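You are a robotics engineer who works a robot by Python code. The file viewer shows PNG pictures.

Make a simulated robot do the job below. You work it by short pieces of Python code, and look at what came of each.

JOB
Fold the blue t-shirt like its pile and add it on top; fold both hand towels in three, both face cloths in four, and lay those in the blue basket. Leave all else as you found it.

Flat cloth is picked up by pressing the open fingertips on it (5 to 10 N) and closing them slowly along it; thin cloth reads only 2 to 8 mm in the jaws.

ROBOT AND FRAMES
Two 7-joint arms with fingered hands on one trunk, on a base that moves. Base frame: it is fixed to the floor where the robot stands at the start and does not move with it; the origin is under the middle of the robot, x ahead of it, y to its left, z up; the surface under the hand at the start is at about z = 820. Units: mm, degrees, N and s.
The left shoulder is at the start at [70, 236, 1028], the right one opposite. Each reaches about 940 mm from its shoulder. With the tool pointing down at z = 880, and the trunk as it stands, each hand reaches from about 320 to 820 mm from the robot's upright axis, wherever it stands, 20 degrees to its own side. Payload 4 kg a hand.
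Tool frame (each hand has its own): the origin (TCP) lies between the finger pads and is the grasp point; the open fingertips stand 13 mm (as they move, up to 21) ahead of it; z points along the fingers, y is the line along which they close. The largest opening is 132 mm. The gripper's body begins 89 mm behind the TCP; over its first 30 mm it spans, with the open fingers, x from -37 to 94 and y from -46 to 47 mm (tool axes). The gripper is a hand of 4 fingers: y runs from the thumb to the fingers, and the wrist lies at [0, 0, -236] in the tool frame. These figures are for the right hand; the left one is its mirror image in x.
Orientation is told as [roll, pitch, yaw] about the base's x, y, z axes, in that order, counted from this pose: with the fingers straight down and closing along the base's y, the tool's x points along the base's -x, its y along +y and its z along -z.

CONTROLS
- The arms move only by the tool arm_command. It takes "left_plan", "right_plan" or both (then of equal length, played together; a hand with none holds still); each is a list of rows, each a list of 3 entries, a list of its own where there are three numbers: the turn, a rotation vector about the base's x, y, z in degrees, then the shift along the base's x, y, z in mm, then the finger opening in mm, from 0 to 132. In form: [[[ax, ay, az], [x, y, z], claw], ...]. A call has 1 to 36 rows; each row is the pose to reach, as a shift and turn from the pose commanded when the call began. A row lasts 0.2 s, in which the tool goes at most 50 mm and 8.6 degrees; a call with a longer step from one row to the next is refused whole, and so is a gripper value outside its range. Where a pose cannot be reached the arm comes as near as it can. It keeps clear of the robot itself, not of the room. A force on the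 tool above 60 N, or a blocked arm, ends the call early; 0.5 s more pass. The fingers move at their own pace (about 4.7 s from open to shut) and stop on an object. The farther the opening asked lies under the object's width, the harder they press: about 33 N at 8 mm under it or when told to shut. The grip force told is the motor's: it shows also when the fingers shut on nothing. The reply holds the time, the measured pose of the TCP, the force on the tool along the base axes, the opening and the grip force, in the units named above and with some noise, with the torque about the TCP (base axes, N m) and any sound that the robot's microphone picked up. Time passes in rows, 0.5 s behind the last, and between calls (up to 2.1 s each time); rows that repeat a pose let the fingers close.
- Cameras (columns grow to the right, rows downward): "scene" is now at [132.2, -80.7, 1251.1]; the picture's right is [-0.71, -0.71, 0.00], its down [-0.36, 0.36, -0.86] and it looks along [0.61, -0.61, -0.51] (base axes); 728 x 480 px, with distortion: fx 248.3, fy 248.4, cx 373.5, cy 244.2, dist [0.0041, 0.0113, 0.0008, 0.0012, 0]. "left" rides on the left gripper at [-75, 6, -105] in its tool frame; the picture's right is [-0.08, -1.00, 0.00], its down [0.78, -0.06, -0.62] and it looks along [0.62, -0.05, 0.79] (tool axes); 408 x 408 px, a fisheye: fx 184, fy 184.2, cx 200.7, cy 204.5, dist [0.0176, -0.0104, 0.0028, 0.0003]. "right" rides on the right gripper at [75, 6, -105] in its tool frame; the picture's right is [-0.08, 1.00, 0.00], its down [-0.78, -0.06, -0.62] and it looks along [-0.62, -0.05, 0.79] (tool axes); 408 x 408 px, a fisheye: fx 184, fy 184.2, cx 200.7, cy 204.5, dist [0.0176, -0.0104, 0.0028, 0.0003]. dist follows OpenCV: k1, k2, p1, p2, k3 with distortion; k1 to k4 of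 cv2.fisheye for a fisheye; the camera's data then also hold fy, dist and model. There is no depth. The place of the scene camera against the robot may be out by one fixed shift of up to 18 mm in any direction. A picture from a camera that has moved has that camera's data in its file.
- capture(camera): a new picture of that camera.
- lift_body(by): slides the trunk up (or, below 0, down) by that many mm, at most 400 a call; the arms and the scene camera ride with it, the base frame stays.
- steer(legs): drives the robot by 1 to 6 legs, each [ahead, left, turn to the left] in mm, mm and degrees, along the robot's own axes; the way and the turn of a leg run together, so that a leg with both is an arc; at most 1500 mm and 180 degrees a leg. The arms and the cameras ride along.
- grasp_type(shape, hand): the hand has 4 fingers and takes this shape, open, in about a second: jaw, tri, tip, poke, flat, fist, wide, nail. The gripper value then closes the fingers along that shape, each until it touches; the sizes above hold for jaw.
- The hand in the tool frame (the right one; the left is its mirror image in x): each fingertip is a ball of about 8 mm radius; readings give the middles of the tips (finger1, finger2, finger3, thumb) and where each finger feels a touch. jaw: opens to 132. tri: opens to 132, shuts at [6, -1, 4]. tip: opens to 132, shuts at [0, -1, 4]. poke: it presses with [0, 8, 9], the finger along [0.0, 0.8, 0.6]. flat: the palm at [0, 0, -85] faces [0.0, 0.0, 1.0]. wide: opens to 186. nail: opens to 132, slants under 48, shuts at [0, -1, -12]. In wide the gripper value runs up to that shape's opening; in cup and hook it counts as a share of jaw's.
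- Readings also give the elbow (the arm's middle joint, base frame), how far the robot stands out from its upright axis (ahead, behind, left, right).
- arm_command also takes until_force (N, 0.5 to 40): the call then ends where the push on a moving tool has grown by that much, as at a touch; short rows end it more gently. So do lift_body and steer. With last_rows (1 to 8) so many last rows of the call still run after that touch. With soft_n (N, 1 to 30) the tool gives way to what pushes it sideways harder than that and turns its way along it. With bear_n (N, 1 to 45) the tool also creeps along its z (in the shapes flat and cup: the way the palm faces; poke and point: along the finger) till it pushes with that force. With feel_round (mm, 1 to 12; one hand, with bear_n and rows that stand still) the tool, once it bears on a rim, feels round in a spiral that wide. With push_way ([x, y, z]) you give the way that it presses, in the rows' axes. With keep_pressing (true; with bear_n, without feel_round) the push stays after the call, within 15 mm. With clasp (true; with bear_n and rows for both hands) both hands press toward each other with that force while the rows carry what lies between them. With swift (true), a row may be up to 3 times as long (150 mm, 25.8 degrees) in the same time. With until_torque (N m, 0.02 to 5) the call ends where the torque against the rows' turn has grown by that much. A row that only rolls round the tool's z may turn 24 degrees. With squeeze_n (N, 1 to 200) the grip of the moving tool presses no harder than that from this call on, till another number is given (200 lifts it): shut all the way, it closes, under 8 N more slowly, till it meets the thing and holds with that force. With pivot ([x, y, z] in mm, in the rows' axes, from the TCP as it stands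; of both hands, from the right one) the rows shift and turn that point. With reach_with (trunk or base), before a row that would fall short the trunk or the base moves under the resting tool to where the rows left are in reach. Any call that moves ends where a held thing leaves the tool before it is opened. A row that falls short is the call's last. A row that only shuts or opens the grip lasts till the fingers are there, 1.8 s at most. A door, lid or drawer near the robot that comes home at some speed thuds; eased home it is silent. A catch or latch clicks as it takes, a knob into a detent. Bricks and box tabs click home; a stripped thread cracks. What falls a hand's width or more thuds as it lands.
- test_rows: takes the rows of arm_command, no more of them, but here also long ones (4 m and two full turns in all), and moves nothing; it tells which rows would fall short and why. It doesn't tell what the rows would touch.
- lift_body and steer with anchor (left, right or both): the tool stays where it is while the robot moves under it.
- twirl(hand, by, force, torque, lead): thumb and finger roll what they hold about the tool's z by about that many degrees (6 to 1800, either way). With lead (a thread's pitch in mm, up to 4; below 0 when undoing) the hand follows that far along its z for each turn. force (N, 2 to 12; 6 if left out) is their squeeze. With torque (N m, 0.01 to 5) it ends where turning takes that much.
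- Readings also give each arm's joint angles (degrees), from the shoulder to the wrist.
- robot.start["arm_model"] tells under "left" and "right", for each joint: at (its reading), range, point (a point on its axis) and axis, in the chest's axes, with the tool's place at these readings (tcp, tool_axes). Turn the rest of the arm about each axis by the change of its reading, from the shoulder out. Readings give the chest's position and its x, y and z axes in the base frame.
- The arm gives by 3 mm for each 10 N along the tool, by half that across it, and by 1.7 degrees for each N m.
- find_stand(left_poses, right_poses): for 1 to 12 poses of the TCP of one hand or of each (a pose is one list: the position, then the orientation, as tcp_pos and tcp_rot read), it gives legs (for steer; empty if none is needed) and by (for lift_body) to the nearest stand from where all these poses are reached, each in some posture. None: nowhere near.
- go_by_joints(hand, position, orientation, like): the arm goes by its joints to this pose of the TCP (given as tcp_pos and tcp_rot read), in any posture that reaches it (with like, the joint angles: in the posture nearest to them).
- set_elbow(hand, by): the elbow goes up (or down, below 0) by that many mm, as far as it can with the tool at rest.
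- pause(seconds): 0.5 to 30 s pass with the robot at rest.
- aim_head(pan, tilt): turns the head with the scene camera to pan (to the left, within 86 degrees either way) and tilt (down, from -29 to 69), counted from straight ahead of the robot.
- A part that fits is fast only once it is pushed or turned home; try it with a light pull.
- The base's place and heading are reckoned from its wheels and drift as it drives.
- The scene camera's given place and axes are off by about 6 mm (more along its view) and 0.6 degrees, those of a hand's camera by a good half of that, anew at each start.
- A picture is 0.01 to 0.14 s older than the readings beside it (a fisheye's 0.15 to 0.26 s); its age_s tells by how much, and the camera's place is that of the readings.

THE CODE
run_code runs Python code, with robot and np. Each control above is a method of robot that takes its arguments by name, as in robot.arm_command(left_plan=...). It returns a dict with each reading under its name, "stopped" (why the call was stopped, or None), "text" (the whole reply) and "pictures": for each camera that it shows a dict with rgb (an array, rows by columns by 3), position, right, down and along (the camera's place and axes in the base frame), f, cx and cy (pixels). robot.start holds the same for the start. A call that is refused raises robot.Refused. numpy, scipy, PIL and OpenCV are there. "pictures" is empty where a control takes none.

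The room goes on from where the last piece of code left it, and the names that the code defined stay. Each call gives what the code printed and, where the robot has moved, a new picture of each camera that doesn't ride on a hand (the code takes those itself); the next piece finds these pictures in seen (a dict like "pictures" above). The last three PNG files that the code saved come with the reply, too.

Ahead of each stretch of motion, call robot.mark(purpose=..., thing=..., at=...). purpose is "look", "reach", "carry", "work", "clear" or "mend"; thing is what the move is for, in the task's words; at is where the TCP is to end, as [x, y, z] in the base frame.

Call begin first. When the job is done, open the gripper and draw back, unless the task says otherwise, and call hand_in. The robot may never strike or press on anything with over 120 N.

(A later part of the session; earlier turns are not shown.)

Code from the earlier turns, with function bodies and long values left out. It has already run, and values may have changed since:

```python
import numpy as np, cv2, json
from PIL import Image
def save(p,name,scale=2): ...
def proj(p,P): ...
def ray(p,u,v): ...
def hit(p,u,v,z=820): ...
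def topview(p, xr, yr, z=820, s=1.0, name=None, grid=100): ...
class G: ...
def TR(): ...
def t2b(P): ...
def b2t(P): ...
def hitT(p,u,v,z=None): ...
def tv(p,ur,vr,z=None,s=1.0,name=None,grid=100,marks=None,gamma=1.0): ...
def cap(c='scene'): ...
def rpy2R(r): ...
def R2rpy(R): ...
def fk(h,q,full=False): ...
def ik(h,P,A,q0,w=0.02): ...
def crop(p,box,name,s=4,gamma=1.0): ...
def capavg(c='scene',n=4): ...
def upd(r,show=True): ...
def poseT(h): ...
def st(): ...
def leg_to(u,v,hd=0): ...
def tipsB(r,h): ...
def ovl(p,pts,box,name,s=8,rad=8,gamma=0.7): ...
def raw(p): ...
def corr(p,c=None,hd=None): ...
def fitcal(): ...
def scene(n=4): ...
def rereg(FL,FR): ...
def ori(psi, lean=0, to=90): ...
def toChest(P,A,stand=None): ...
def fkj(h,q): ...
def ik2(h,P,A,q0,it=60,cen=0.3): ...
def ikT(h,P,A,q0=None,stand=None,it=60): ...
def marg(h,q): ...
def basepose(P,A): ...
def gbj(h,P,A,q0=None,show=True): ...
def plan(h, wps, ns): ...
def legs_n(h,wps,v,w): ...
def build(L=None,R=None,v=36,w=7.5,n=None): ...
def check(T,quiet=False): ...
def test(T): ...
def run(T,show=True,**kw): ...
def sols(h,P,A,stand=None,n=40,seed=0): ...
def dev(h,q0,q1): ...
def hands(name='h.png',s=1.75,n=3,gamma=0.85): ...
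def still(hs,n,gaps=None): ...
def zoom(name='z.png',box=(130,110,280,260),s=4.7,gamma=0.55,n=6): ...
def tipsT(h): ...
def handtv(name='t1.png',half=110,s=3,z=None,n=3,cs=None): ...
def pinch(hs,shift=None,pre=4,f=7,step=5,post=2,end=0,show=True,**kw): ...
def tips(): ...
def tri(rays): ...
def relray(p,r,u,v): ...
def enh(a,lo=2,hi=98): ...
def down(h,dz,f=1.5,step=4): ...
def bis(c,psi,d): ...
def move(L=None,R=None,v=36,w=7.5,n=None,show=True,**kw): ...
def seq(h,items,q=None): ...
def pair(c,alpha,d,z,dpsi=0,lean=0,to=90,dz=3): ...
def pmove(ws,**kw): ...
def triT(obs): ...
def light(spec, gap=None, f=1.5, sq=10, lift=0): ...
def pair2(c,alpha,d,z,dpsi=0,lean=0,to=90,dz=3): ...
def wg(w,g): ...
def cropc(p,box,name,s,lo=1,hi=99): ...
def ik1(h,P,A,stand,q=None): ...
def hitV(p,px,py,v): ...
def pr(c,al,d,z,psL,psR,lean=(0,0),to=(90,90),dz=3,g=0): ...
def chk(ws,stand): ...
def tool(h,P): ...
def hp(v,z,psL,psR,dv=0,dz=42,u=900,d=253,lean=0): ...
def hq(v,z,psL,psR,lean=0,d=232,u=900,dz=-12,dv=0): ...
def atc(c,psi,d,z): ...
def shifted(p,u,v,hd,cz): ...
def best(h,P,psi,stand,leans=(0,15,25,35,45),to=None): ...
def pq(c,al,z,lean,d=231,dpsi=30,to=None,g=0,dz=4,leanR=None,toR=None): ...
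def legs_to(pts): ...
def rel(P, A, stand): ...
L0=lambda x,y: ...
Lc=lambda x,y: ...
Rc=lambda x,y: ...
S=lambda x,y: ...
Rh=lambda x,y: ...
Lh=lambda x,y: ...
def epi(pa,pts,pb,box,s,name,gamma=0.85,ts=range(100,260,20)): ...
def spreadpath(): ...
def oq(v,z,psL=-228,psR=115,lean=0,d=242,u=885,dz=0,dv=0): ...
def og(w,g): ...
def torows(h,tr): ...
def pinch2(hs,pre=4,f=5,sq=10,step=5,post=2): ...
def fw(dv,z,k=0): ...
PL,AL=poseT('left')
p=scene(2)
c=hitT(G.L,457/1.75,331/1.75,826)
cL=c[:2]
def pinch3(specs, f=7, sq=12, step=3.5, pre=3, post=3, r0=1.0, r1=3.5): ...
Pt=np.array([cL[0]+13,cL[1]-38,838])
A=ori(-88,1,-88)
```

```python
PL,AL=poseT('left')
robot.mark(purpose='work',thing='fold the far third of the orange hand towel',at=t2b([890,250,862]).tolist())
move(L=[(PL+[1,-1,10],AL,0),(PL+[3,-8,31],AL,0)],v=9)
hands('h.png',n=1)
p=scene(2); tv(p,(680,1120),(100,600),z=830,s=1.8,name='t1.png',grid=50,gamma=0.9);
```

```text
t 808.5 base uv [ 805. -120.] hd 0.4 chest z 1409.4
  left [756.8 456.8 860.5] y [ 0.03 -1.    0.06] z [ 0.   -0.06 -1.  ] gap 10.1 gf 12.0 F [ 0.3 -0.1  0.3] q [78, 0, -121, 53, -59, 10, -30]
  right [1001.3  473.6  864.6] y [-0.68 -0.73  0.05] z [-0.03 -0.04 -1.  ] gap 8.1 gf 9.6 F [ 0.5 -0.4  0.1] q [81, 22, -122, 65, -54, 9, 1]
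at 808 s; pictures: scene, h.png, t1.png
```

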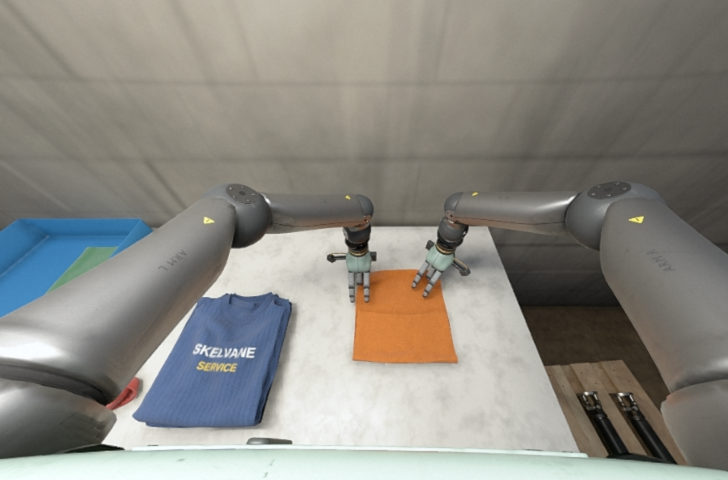

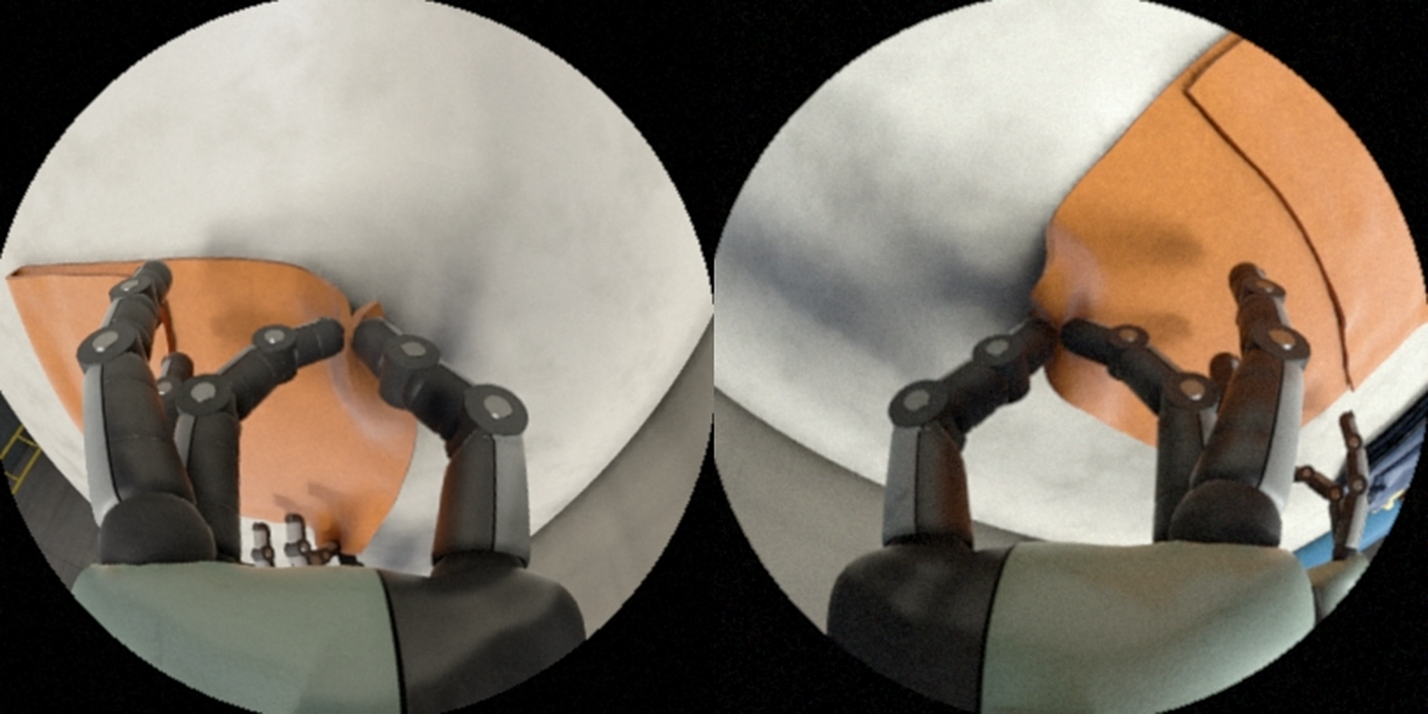

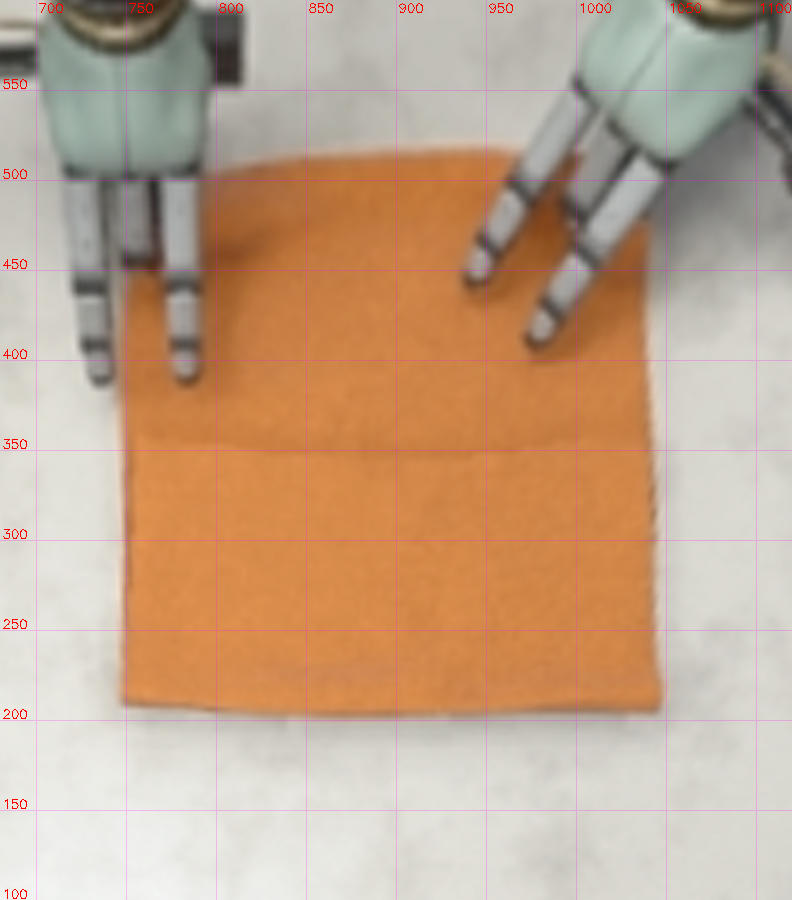

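```python
PL,AL=poseT('left'); PR,AR=poseT('right')
def fw(vL,vR,z,uL,uR,g=0): return ((uL,vL,z),AL,g),((uR,vR,z+3),AR,g)
pmove([fw(432,445,895,758,1002),fw(393,400,921,758,1003),fw(352,356,928,759,1004),fw(300,302,907,759,1005),fw(256,257,865,759,1006)],v=22)
hands('h.png',n=1)
p=scene(2); tv(p,(680,1120),(100,500),z=835,s=2,name='t1.png',grid=50,gamma=0.9);
```

```text
t 812.3 base uv [ 805. -120.] hd 0.4 chest z 1409.3
  left [759.4 256.  865.5] y [ 0.03 -1.    0.06] z [ 0.   -0.06 -1.  ] gap 10.1 gf 11.9 F [0.2 0.3 0.1] q [76, 13, -118, 100, -62, -16, -3]
  right [1006.3  257.6  868. ] y [-0.68 -0.73  0.05] z [-0.04 -0.04 -1.  ] gap 8.1 gf 10.0 F [ 0.5 -0.2 -0.1] q [80, 42, -123, 112, -53, -19, 18]
at 812 s; pictures: scene, h.png, t1.png
```

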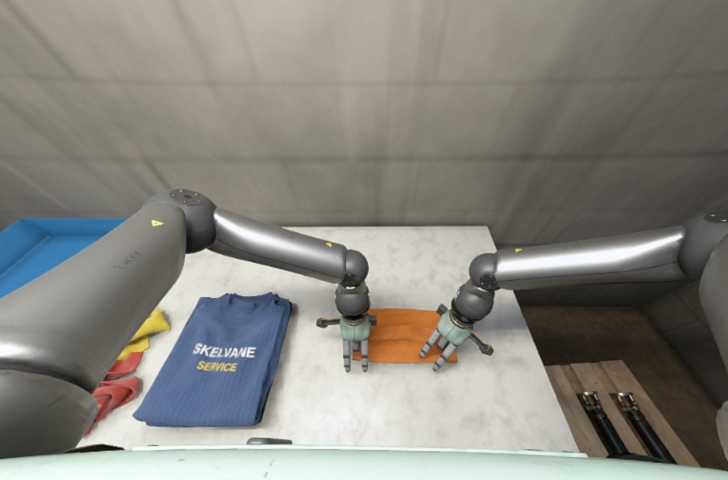

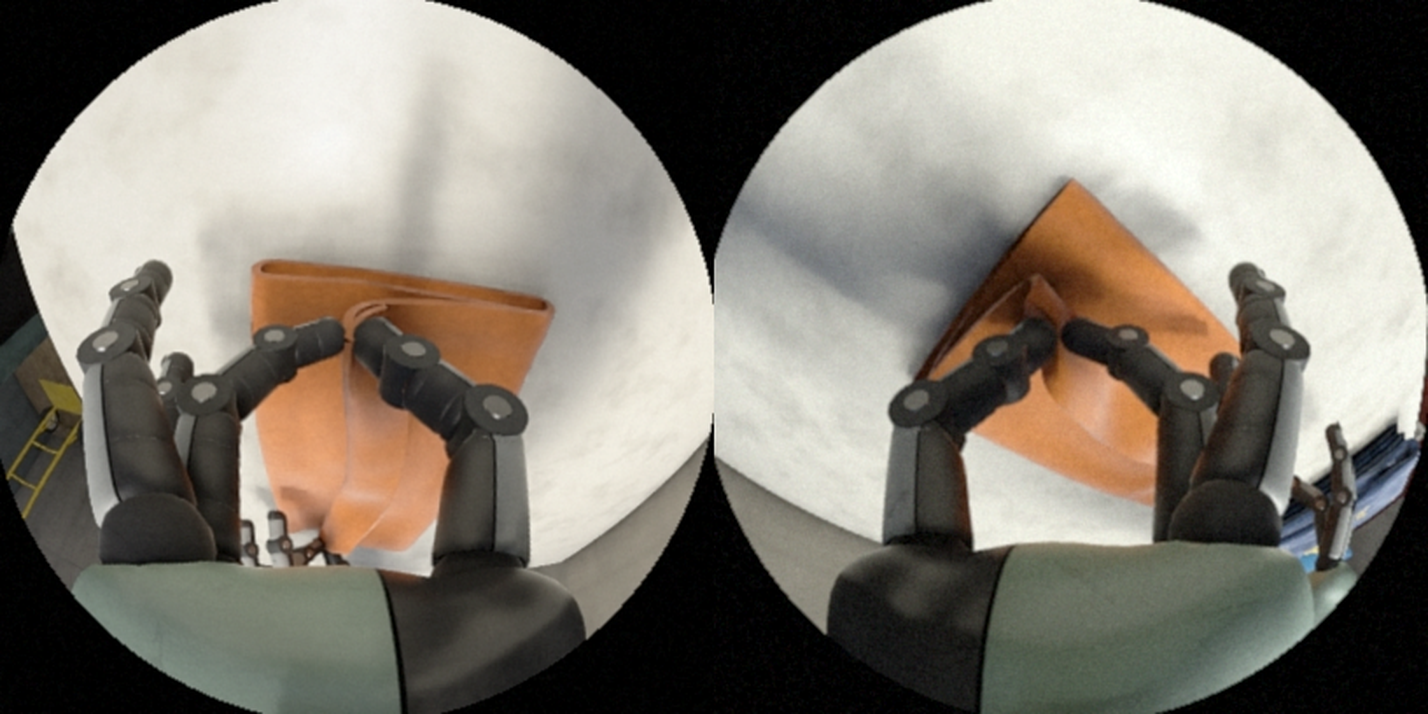

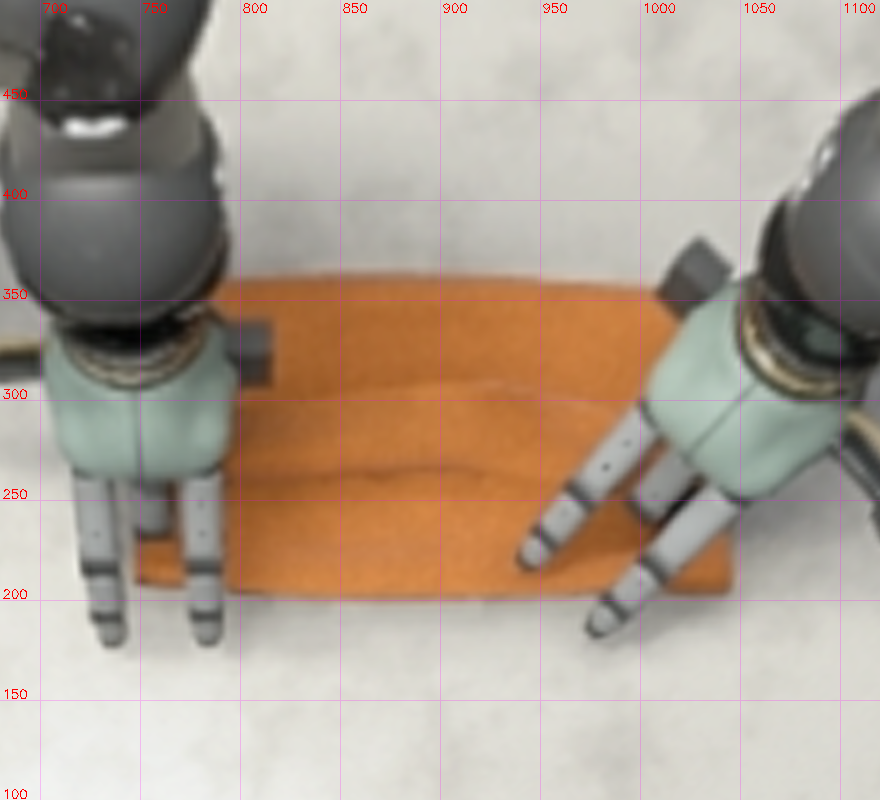

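```python
robot.mark(purpose='clear',thing='far third of the orange hand towel',at=t2b([882,200,900]).tolist())
pmove([fw(250,251,863,759,1006,0),fw(240,241,863,759,1006,16),fw(224,225,864,759,1006,26),fw(205,206,872,759,1006,34),fw(196,197,905,759,1006,44)],n=3)
hands('h.png',n=1)
p=scene(2); tv(p,(680,1120),(100,500),z=835,s=2,name='t1.png',grid=50,gamma=0.9);
```

```text
t 815.8 base uv [ 805. -120.] hd 0.4 chest z 1409.5
  left [758.7 196.4 904.6] y [ 0.03 -1.    0.06] z [ 0.   -0.06 -1.  ] gap 43.3 gf 0.0 F [0.1 0.1 0.5] q [78, 14, -116, 114, -67, -19, 10]
  right [1006.3  196.5  908.9] y [-0.68 -0.73  0.05] z [-0.03 -0.03 -1.  ] gap 42.9 gf 0.0 F [ 0.3 -0.8  0.1] q [82, 46, -124, 127, -58, -25, 28]
at 816 s; pictures: scene, h.png, t1.png
```

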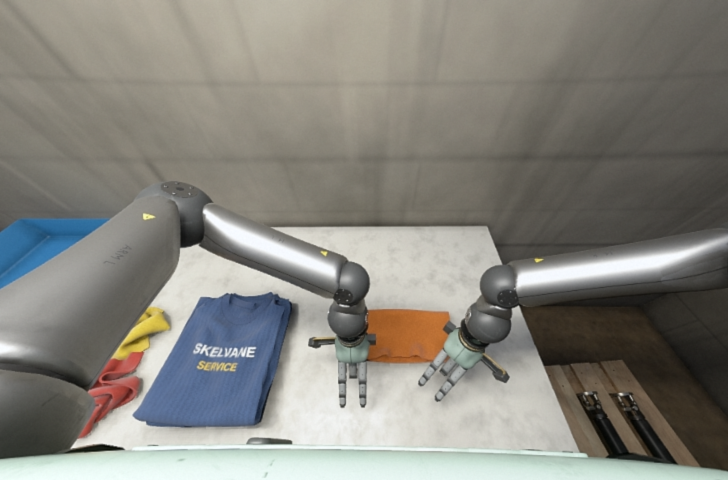

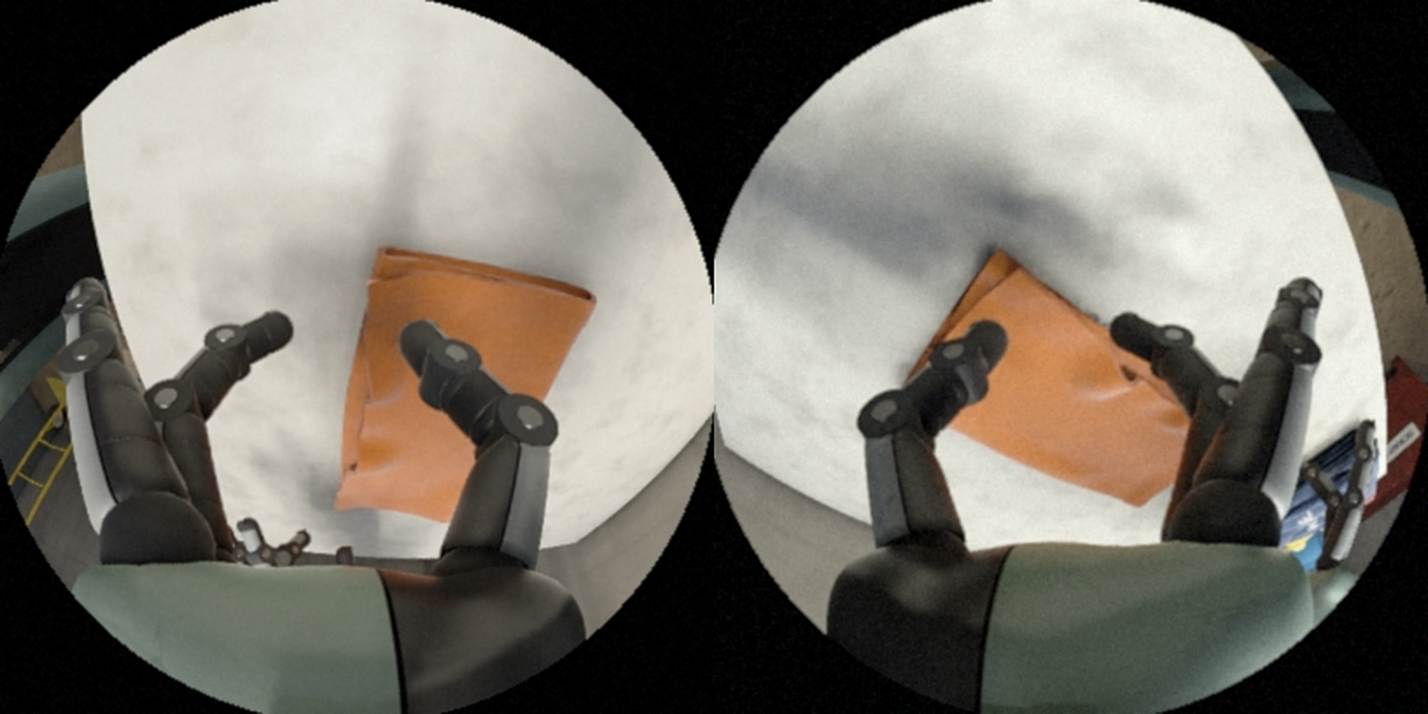

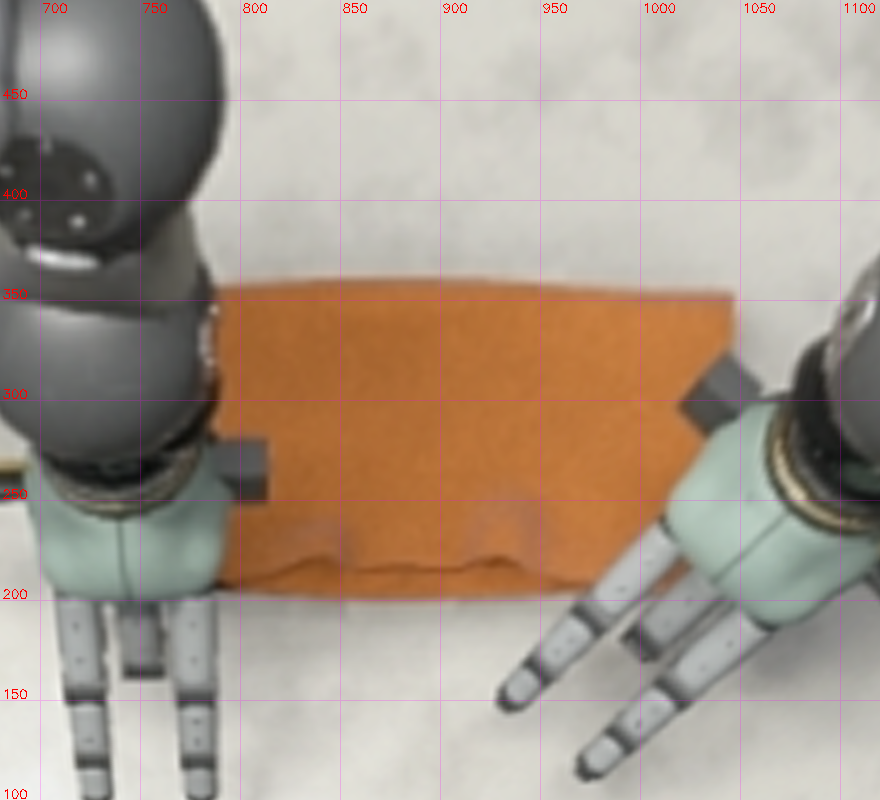

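```python
handtv('t2.png',half=110,s=3,z=838,cs=[(810,270),(980,270)]); print(np.array(tipsT('left')).round(), np.array(tipsT('right')).round())
```

```text
[[739.  93. 923.]
 [759. 167. 902.]
 [785.  96. 922.]
 [758. 227. 899.]] [[ 956.  108.  922.]
 [ 985.  174.  906.]
 [ 920.  137.  926.]
 [1028.  219.  903.]]
at 816 s; pictures: t2.png
```

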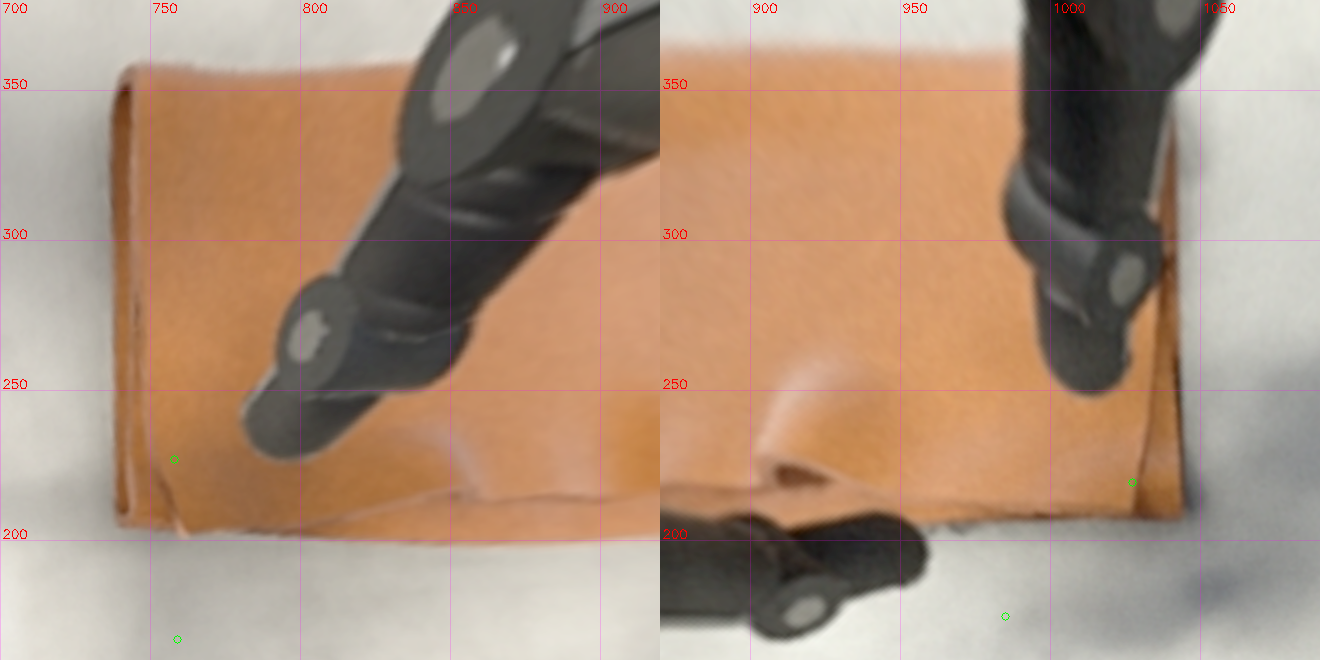

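```python
PL,AL=poseT('left'); PR,AR=poseT('right')
robot.mark(purpose='work',thing='smooth the top layer of the orange hand towel',at=t2b([763,190,848]).tolist())
move(L=[((779,190,875),AL,44),((779,190,853),AL,44)],R=[((986,203,878),AR,44),((986,203,856),AR,44)],v=18,show=False)
PL,_=poseT('left'); PR,_=poseT('right')
T={'left':[(PL,AL,44)]*4+[(PL+[-3.2*(i+1),0,0],AL,44) for i in range(5)],'right':[(PR,AR,44)]*4+[(PR+[3.2*(i+1),0,0],AR,44) for i in range(5)]}
run(T,True,bear_n=2)
handtv('t2.png',half=110,s=3,z=838,cs=[(810,270),(980,270)])
```

```text
t 819.3 base uv [ 805. -120.] hd 0.4 chest z 1409.6
  left [763.9 189.6 848.5] y [ 0.03 -1.    0.06] z [ 0.   -0.06 -1.  ] gap 43.6 gf 0.0 F [0.7 0.1 0.5] q [72, 12, -120, 107, -62, -23, 4]
  right [1001.2  203.4  851.1] y [-0.68 -0.73  0.05] z [-0.03 -0.03 -1.  ] gap 43.1 gf 0.0 F [-0.9 -0.2  0.8] q [75, 43, -125, 118, -51, -27, 21]
at 819 s; pictures: scene, t2.png
```

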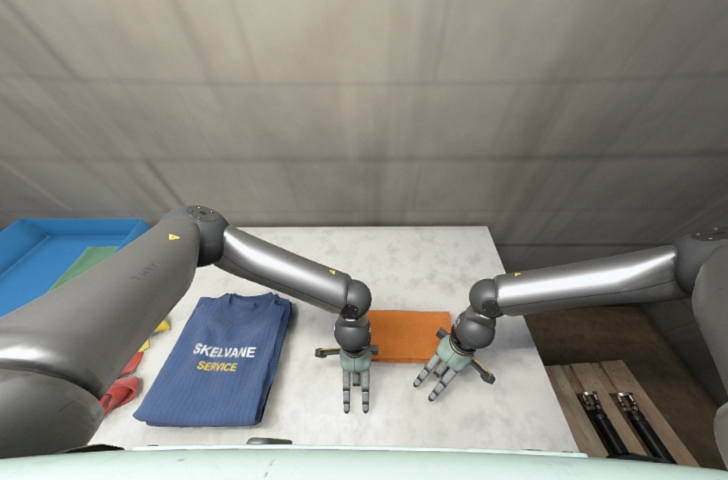

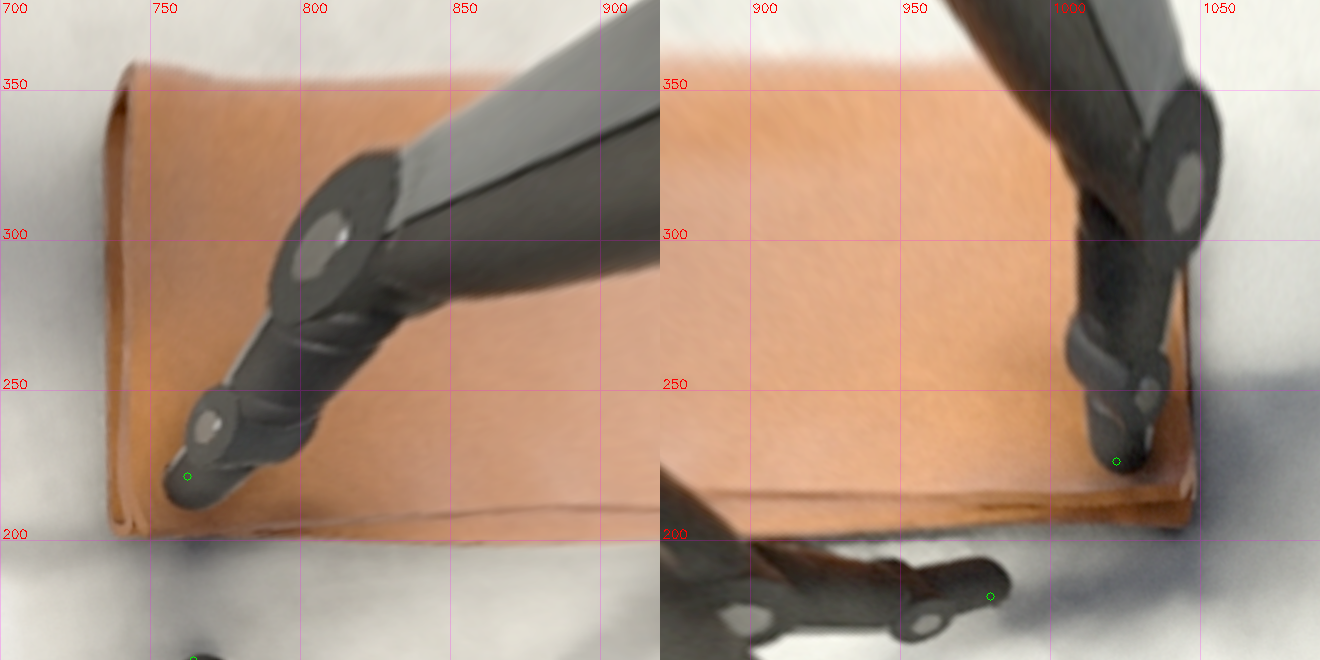

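```python
tL=np.array([754,193.]); tR=np.array([1033,197.])
robot.mark(purpose='reach',thing='folded orange hand towel',at=t2b([*atc(tL,62,36,843)]).tolist())
L=[((764,192,872),ori(-80,3,-80),46),((768,208,890),ori(-10,6,-10),54),(atc(tL,62,36,880),ori(55,10,55),58),(atc(tL,62,36,858),ori(62,10,62),58)]
R=[((1002,204,875),ori(222,3,222),46),((1008,215,893),ori(175,6,175),54),(atc(tR,122,36,883),ori(128,10,128),58),(atc(tR,122,36,861),ori(122,10,122),58)]
move(L=L,R=R,v=24,w=8)
handtv('t2.png',half=90,s=3.6,z=830,cs=[(790,240),(1000,240)]); print(np.array(tipsT('left')).round(), np.array(tipsT('right')).round())
p=scene(2); tv(p,(680,1120),(100,500),z=835,s=2,name='t1.png',grid=50,gamma=0.9);
```

```text
t 824.1 base uv [ 805. -120.] hd 0.4 chest z 1408.8
  left [770.  224.7 857.6] y [0.46 0.87 0.17] z [ 0.08  0.15 -0.99] gap 56.3 gf 0.1 F [ 0.1 -0.2  0.3] q [56, 22, -101, 110, -71, -46, 144]
  right [1014.4  226.8  861. ] y [-0.52  0.84  0.17] z [-0.09  0.15 -0.98] gap 57.2 gf 0.1 F [ 0.7 -0.6 -0.1] q [66, 55, -115, 122, -45, -39, 112]
[[837. 302. 888.]
 [788. 257. 859.]
 [795. 322. 887.]
 [754. 192. 849.]] [[ 943.  297.  886.]
 [ 995.  258.  863.]
 [ 981.  324.  891.]
 [1033.  195.  852.]]
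at 824 s; pictures: scene, t2.png, t1.png
```

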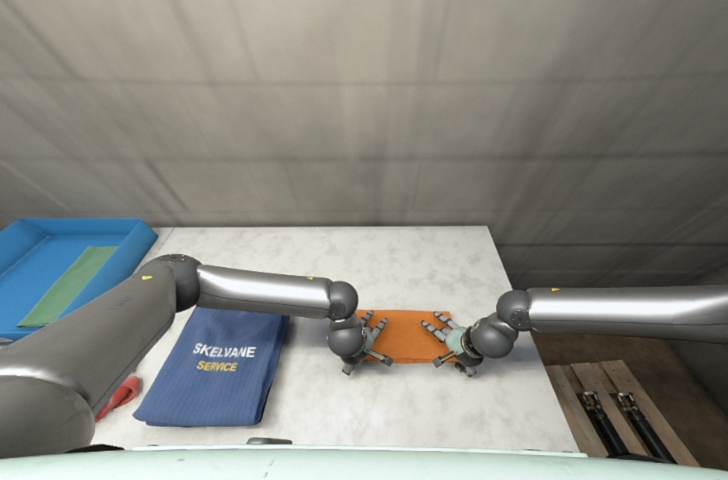

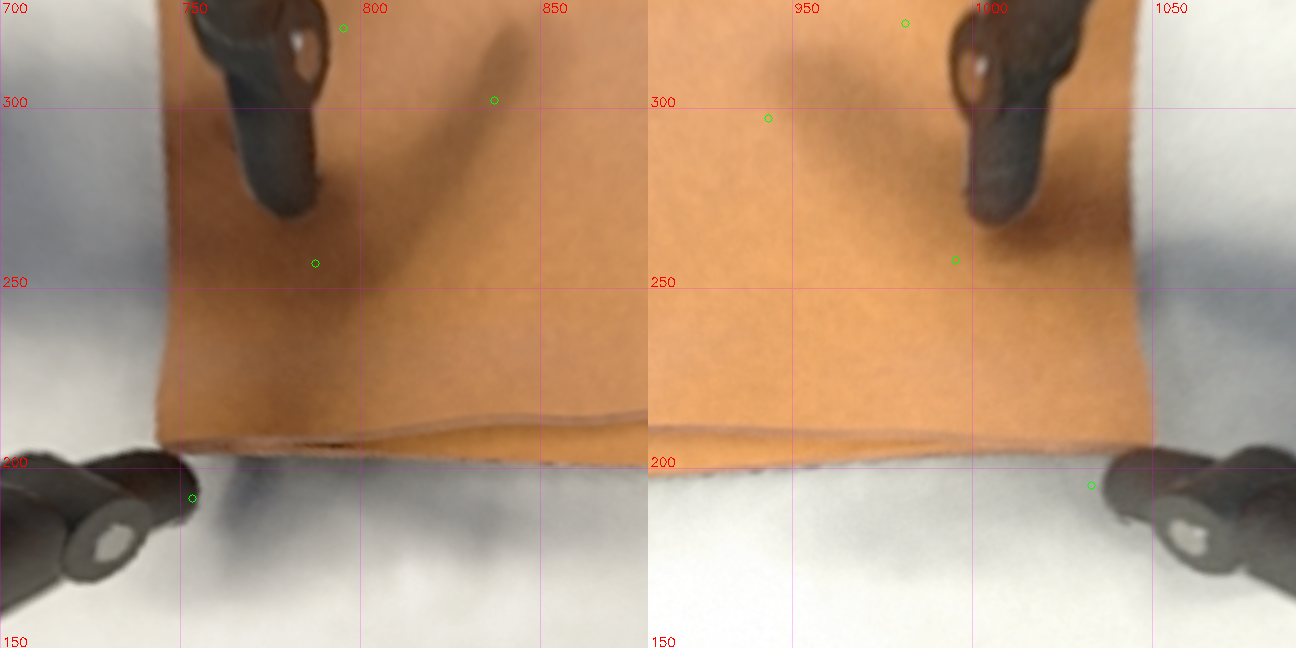

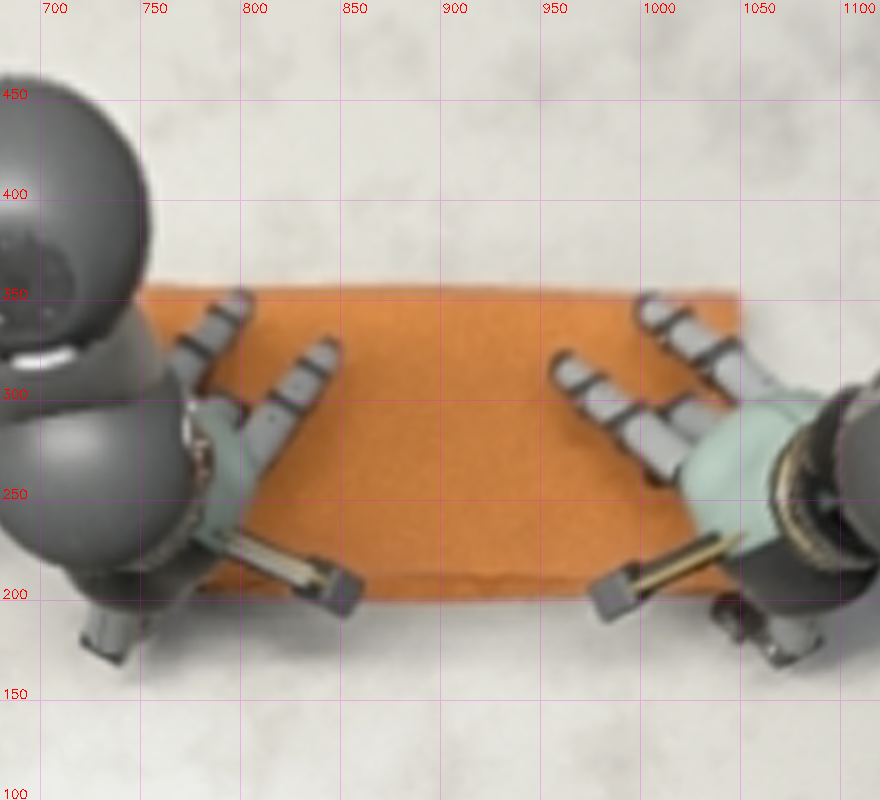

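```python
tL=np.array([758,195.]); tR=np.array([1034,196.])
move(L=[(atc(tL,62,36,845),ori(62,10,62),58)],R=[(atc(tR,122,36,848),ori(122,10,122),58)],n=3,show=False)
pinch2(['left','right'],pre=3,f=5,sq=13)
hands('h.png',n=1)
```

```text
t 835.4 base uv [ 805. -120.] hd 0.4 chest z 1408.9
  left [776.3 229.1 835.5] y [0.46 0.87 0.18] z [ 0.09  0.15 -0.98] gap 13.4 gf 13.0 F [1.5 0.5 5.1] q [54, 21, -102, 106, -65, -46, 138]
  right [1013.6  228.4  840.6] y [-0.52  0.83  0.18] z [-0.09  0.15 -0.98] gap 13.2 gf 13.1 F [-1.   0.6  4.6] q [64, 54, -115, 118, -41, -38, 108]
at 835 s; pictures: scene, h.png
```

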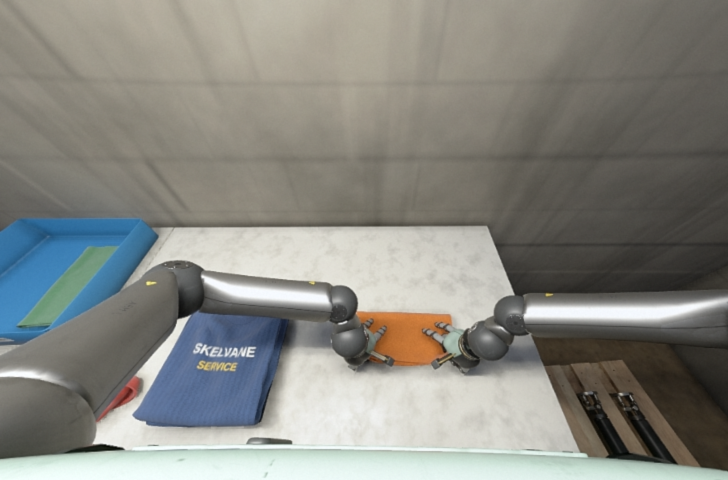

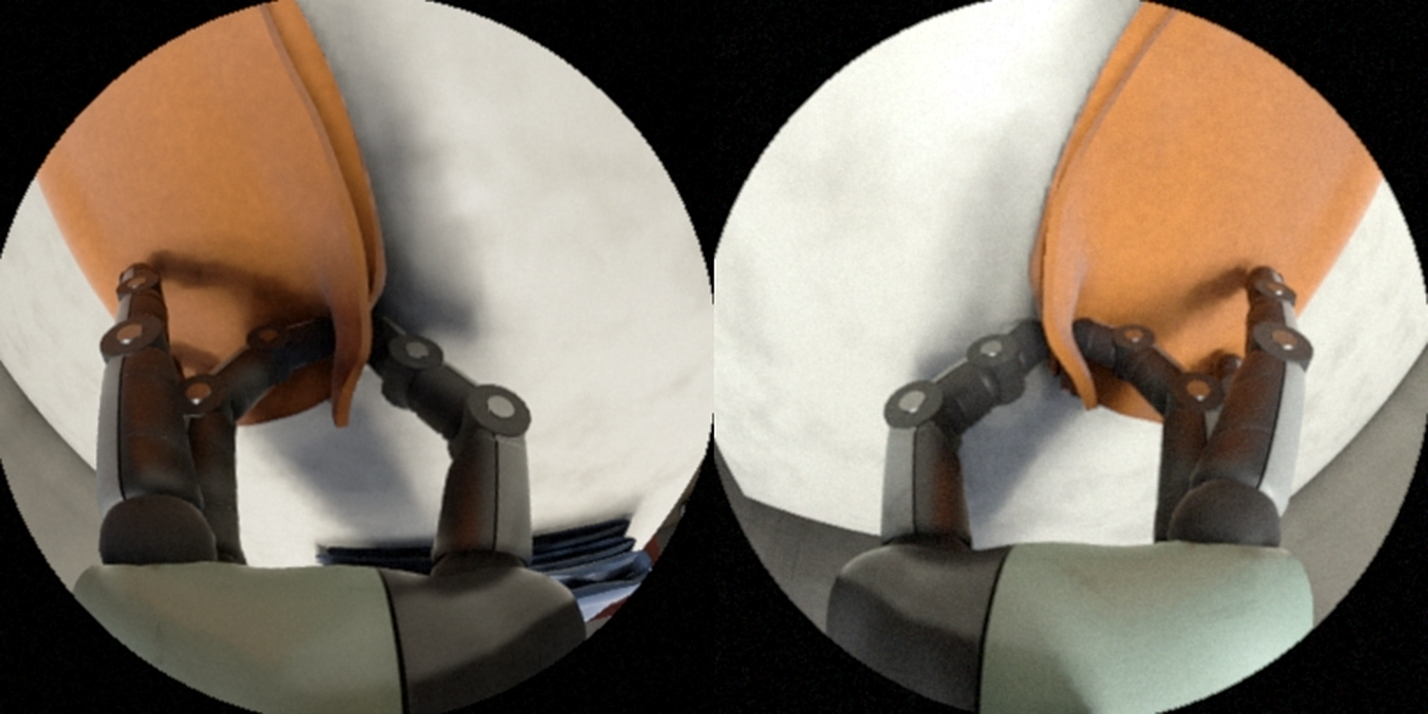

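```python
robot.mark(purpose='carry',thing='folded orange hand towel to the blue basket',at=t2b([900,400,1103]).tolist())
pmove([pq((895,240),0,875,8,d=236),pq((895,285),1,950,6,d=235),pq((897,340),3,1030,6,d=234),pq((900,400),8,1103,10,d=234)],v=24,squeeze_n=13)
hands('h.png',n=1); p=scene(2); crop(p,(280,150,520,380),'s.png',4,0.85)
```

```text
t 839.1 base uv [ 805. -120.] hd 0.4 chest z 1410.0
  left [ 784.7  383.4 1100.8] y [0.38 0.91 0.15] z [-0.03  0.17 -0.98] gap 9.9 gf 12.9 F [ 0.4 -0.  -0.5] q [108, 11, -111, 106, -71, 2, 161]
  right [1016.9  416.2 1104.7] y [-0.61  0.78  0.15] z [-0.02  0.17 -0.99] gap 12.3 gf 12.7 F [ 0.3 -0.7 -0.8] q [106, 45, -110, 112, -73, -2, 119]
at 840 s; pictures: scene, h.png, s.png
```

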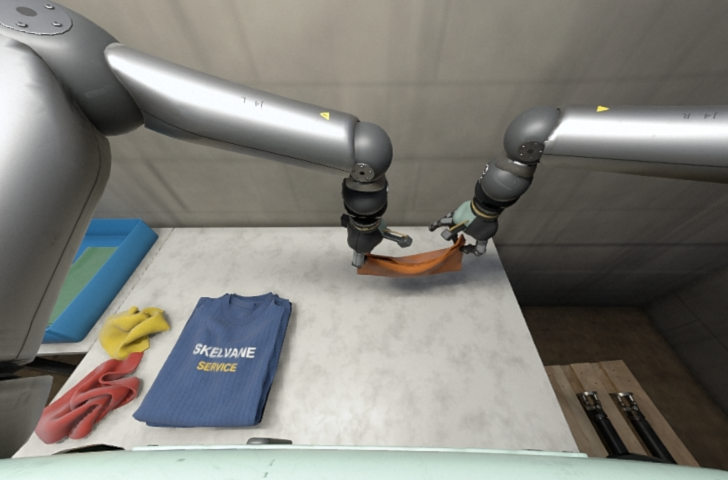

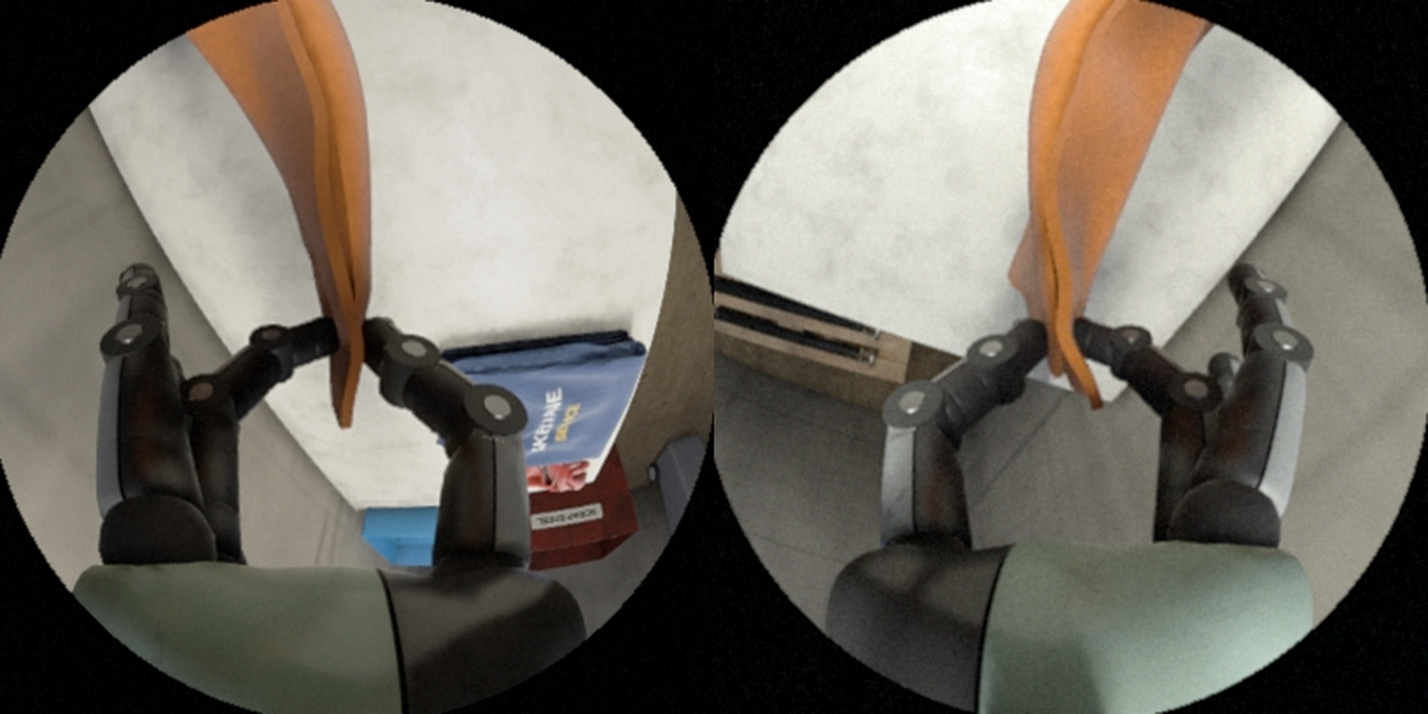

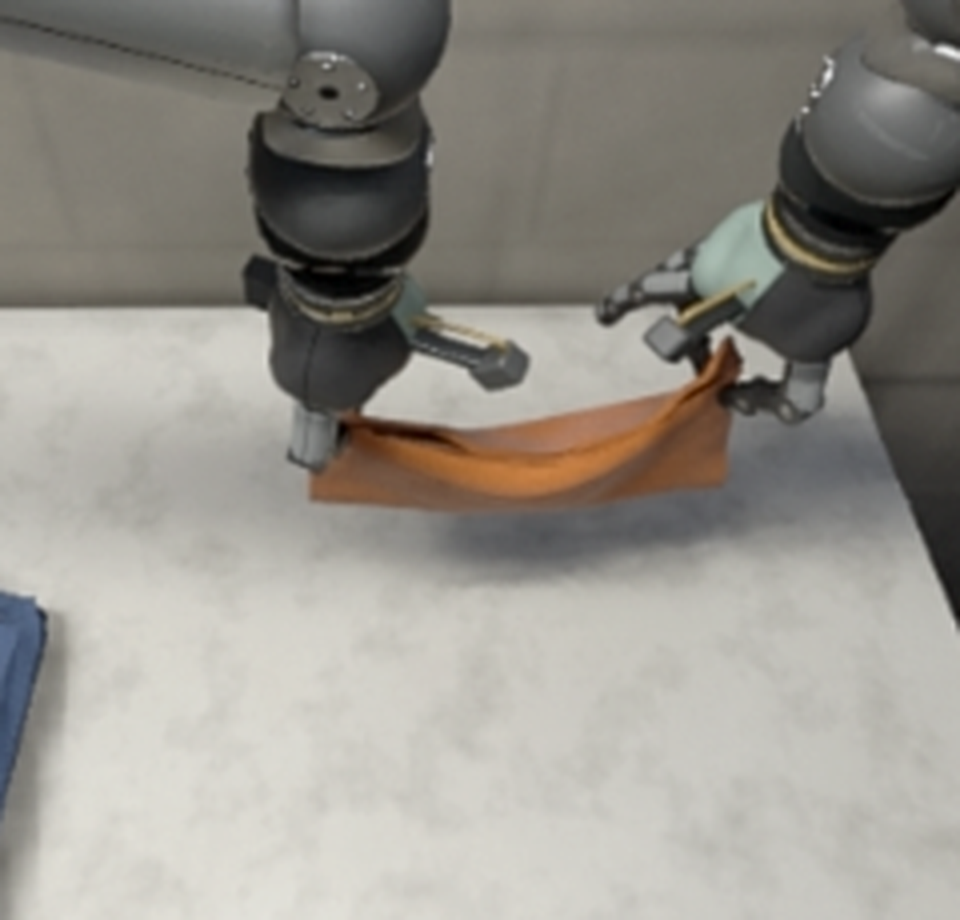

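```python
hands('h.png',n=5)
a=np.hstack([G.L['rgb'][110:260,150:250],G.R['rgb'][110:260,150:250]]); a=(255*(a/255.)**0.6).astype(np.uint8)
Image.fromarray(a).resize((1400,1050),Image.LANCZOS).save('t1.png')
print(G.r['left_fingertips'],G.r['right_fingertips'])
```

```text
[[-22.7, 84.3, 2.1], [0.2, 8.8, 2.5], [23.2, 83.6, 2.1], [-0.2, -12.5, 2.6]] [[23.4, 77.7, 4.0], [0.0, 10.2, 3.5], [-23.7, 76.6, 4.4], [0.3, -12.2, 2.2]]
at 841 s; pictures: h.png, t1.png
```

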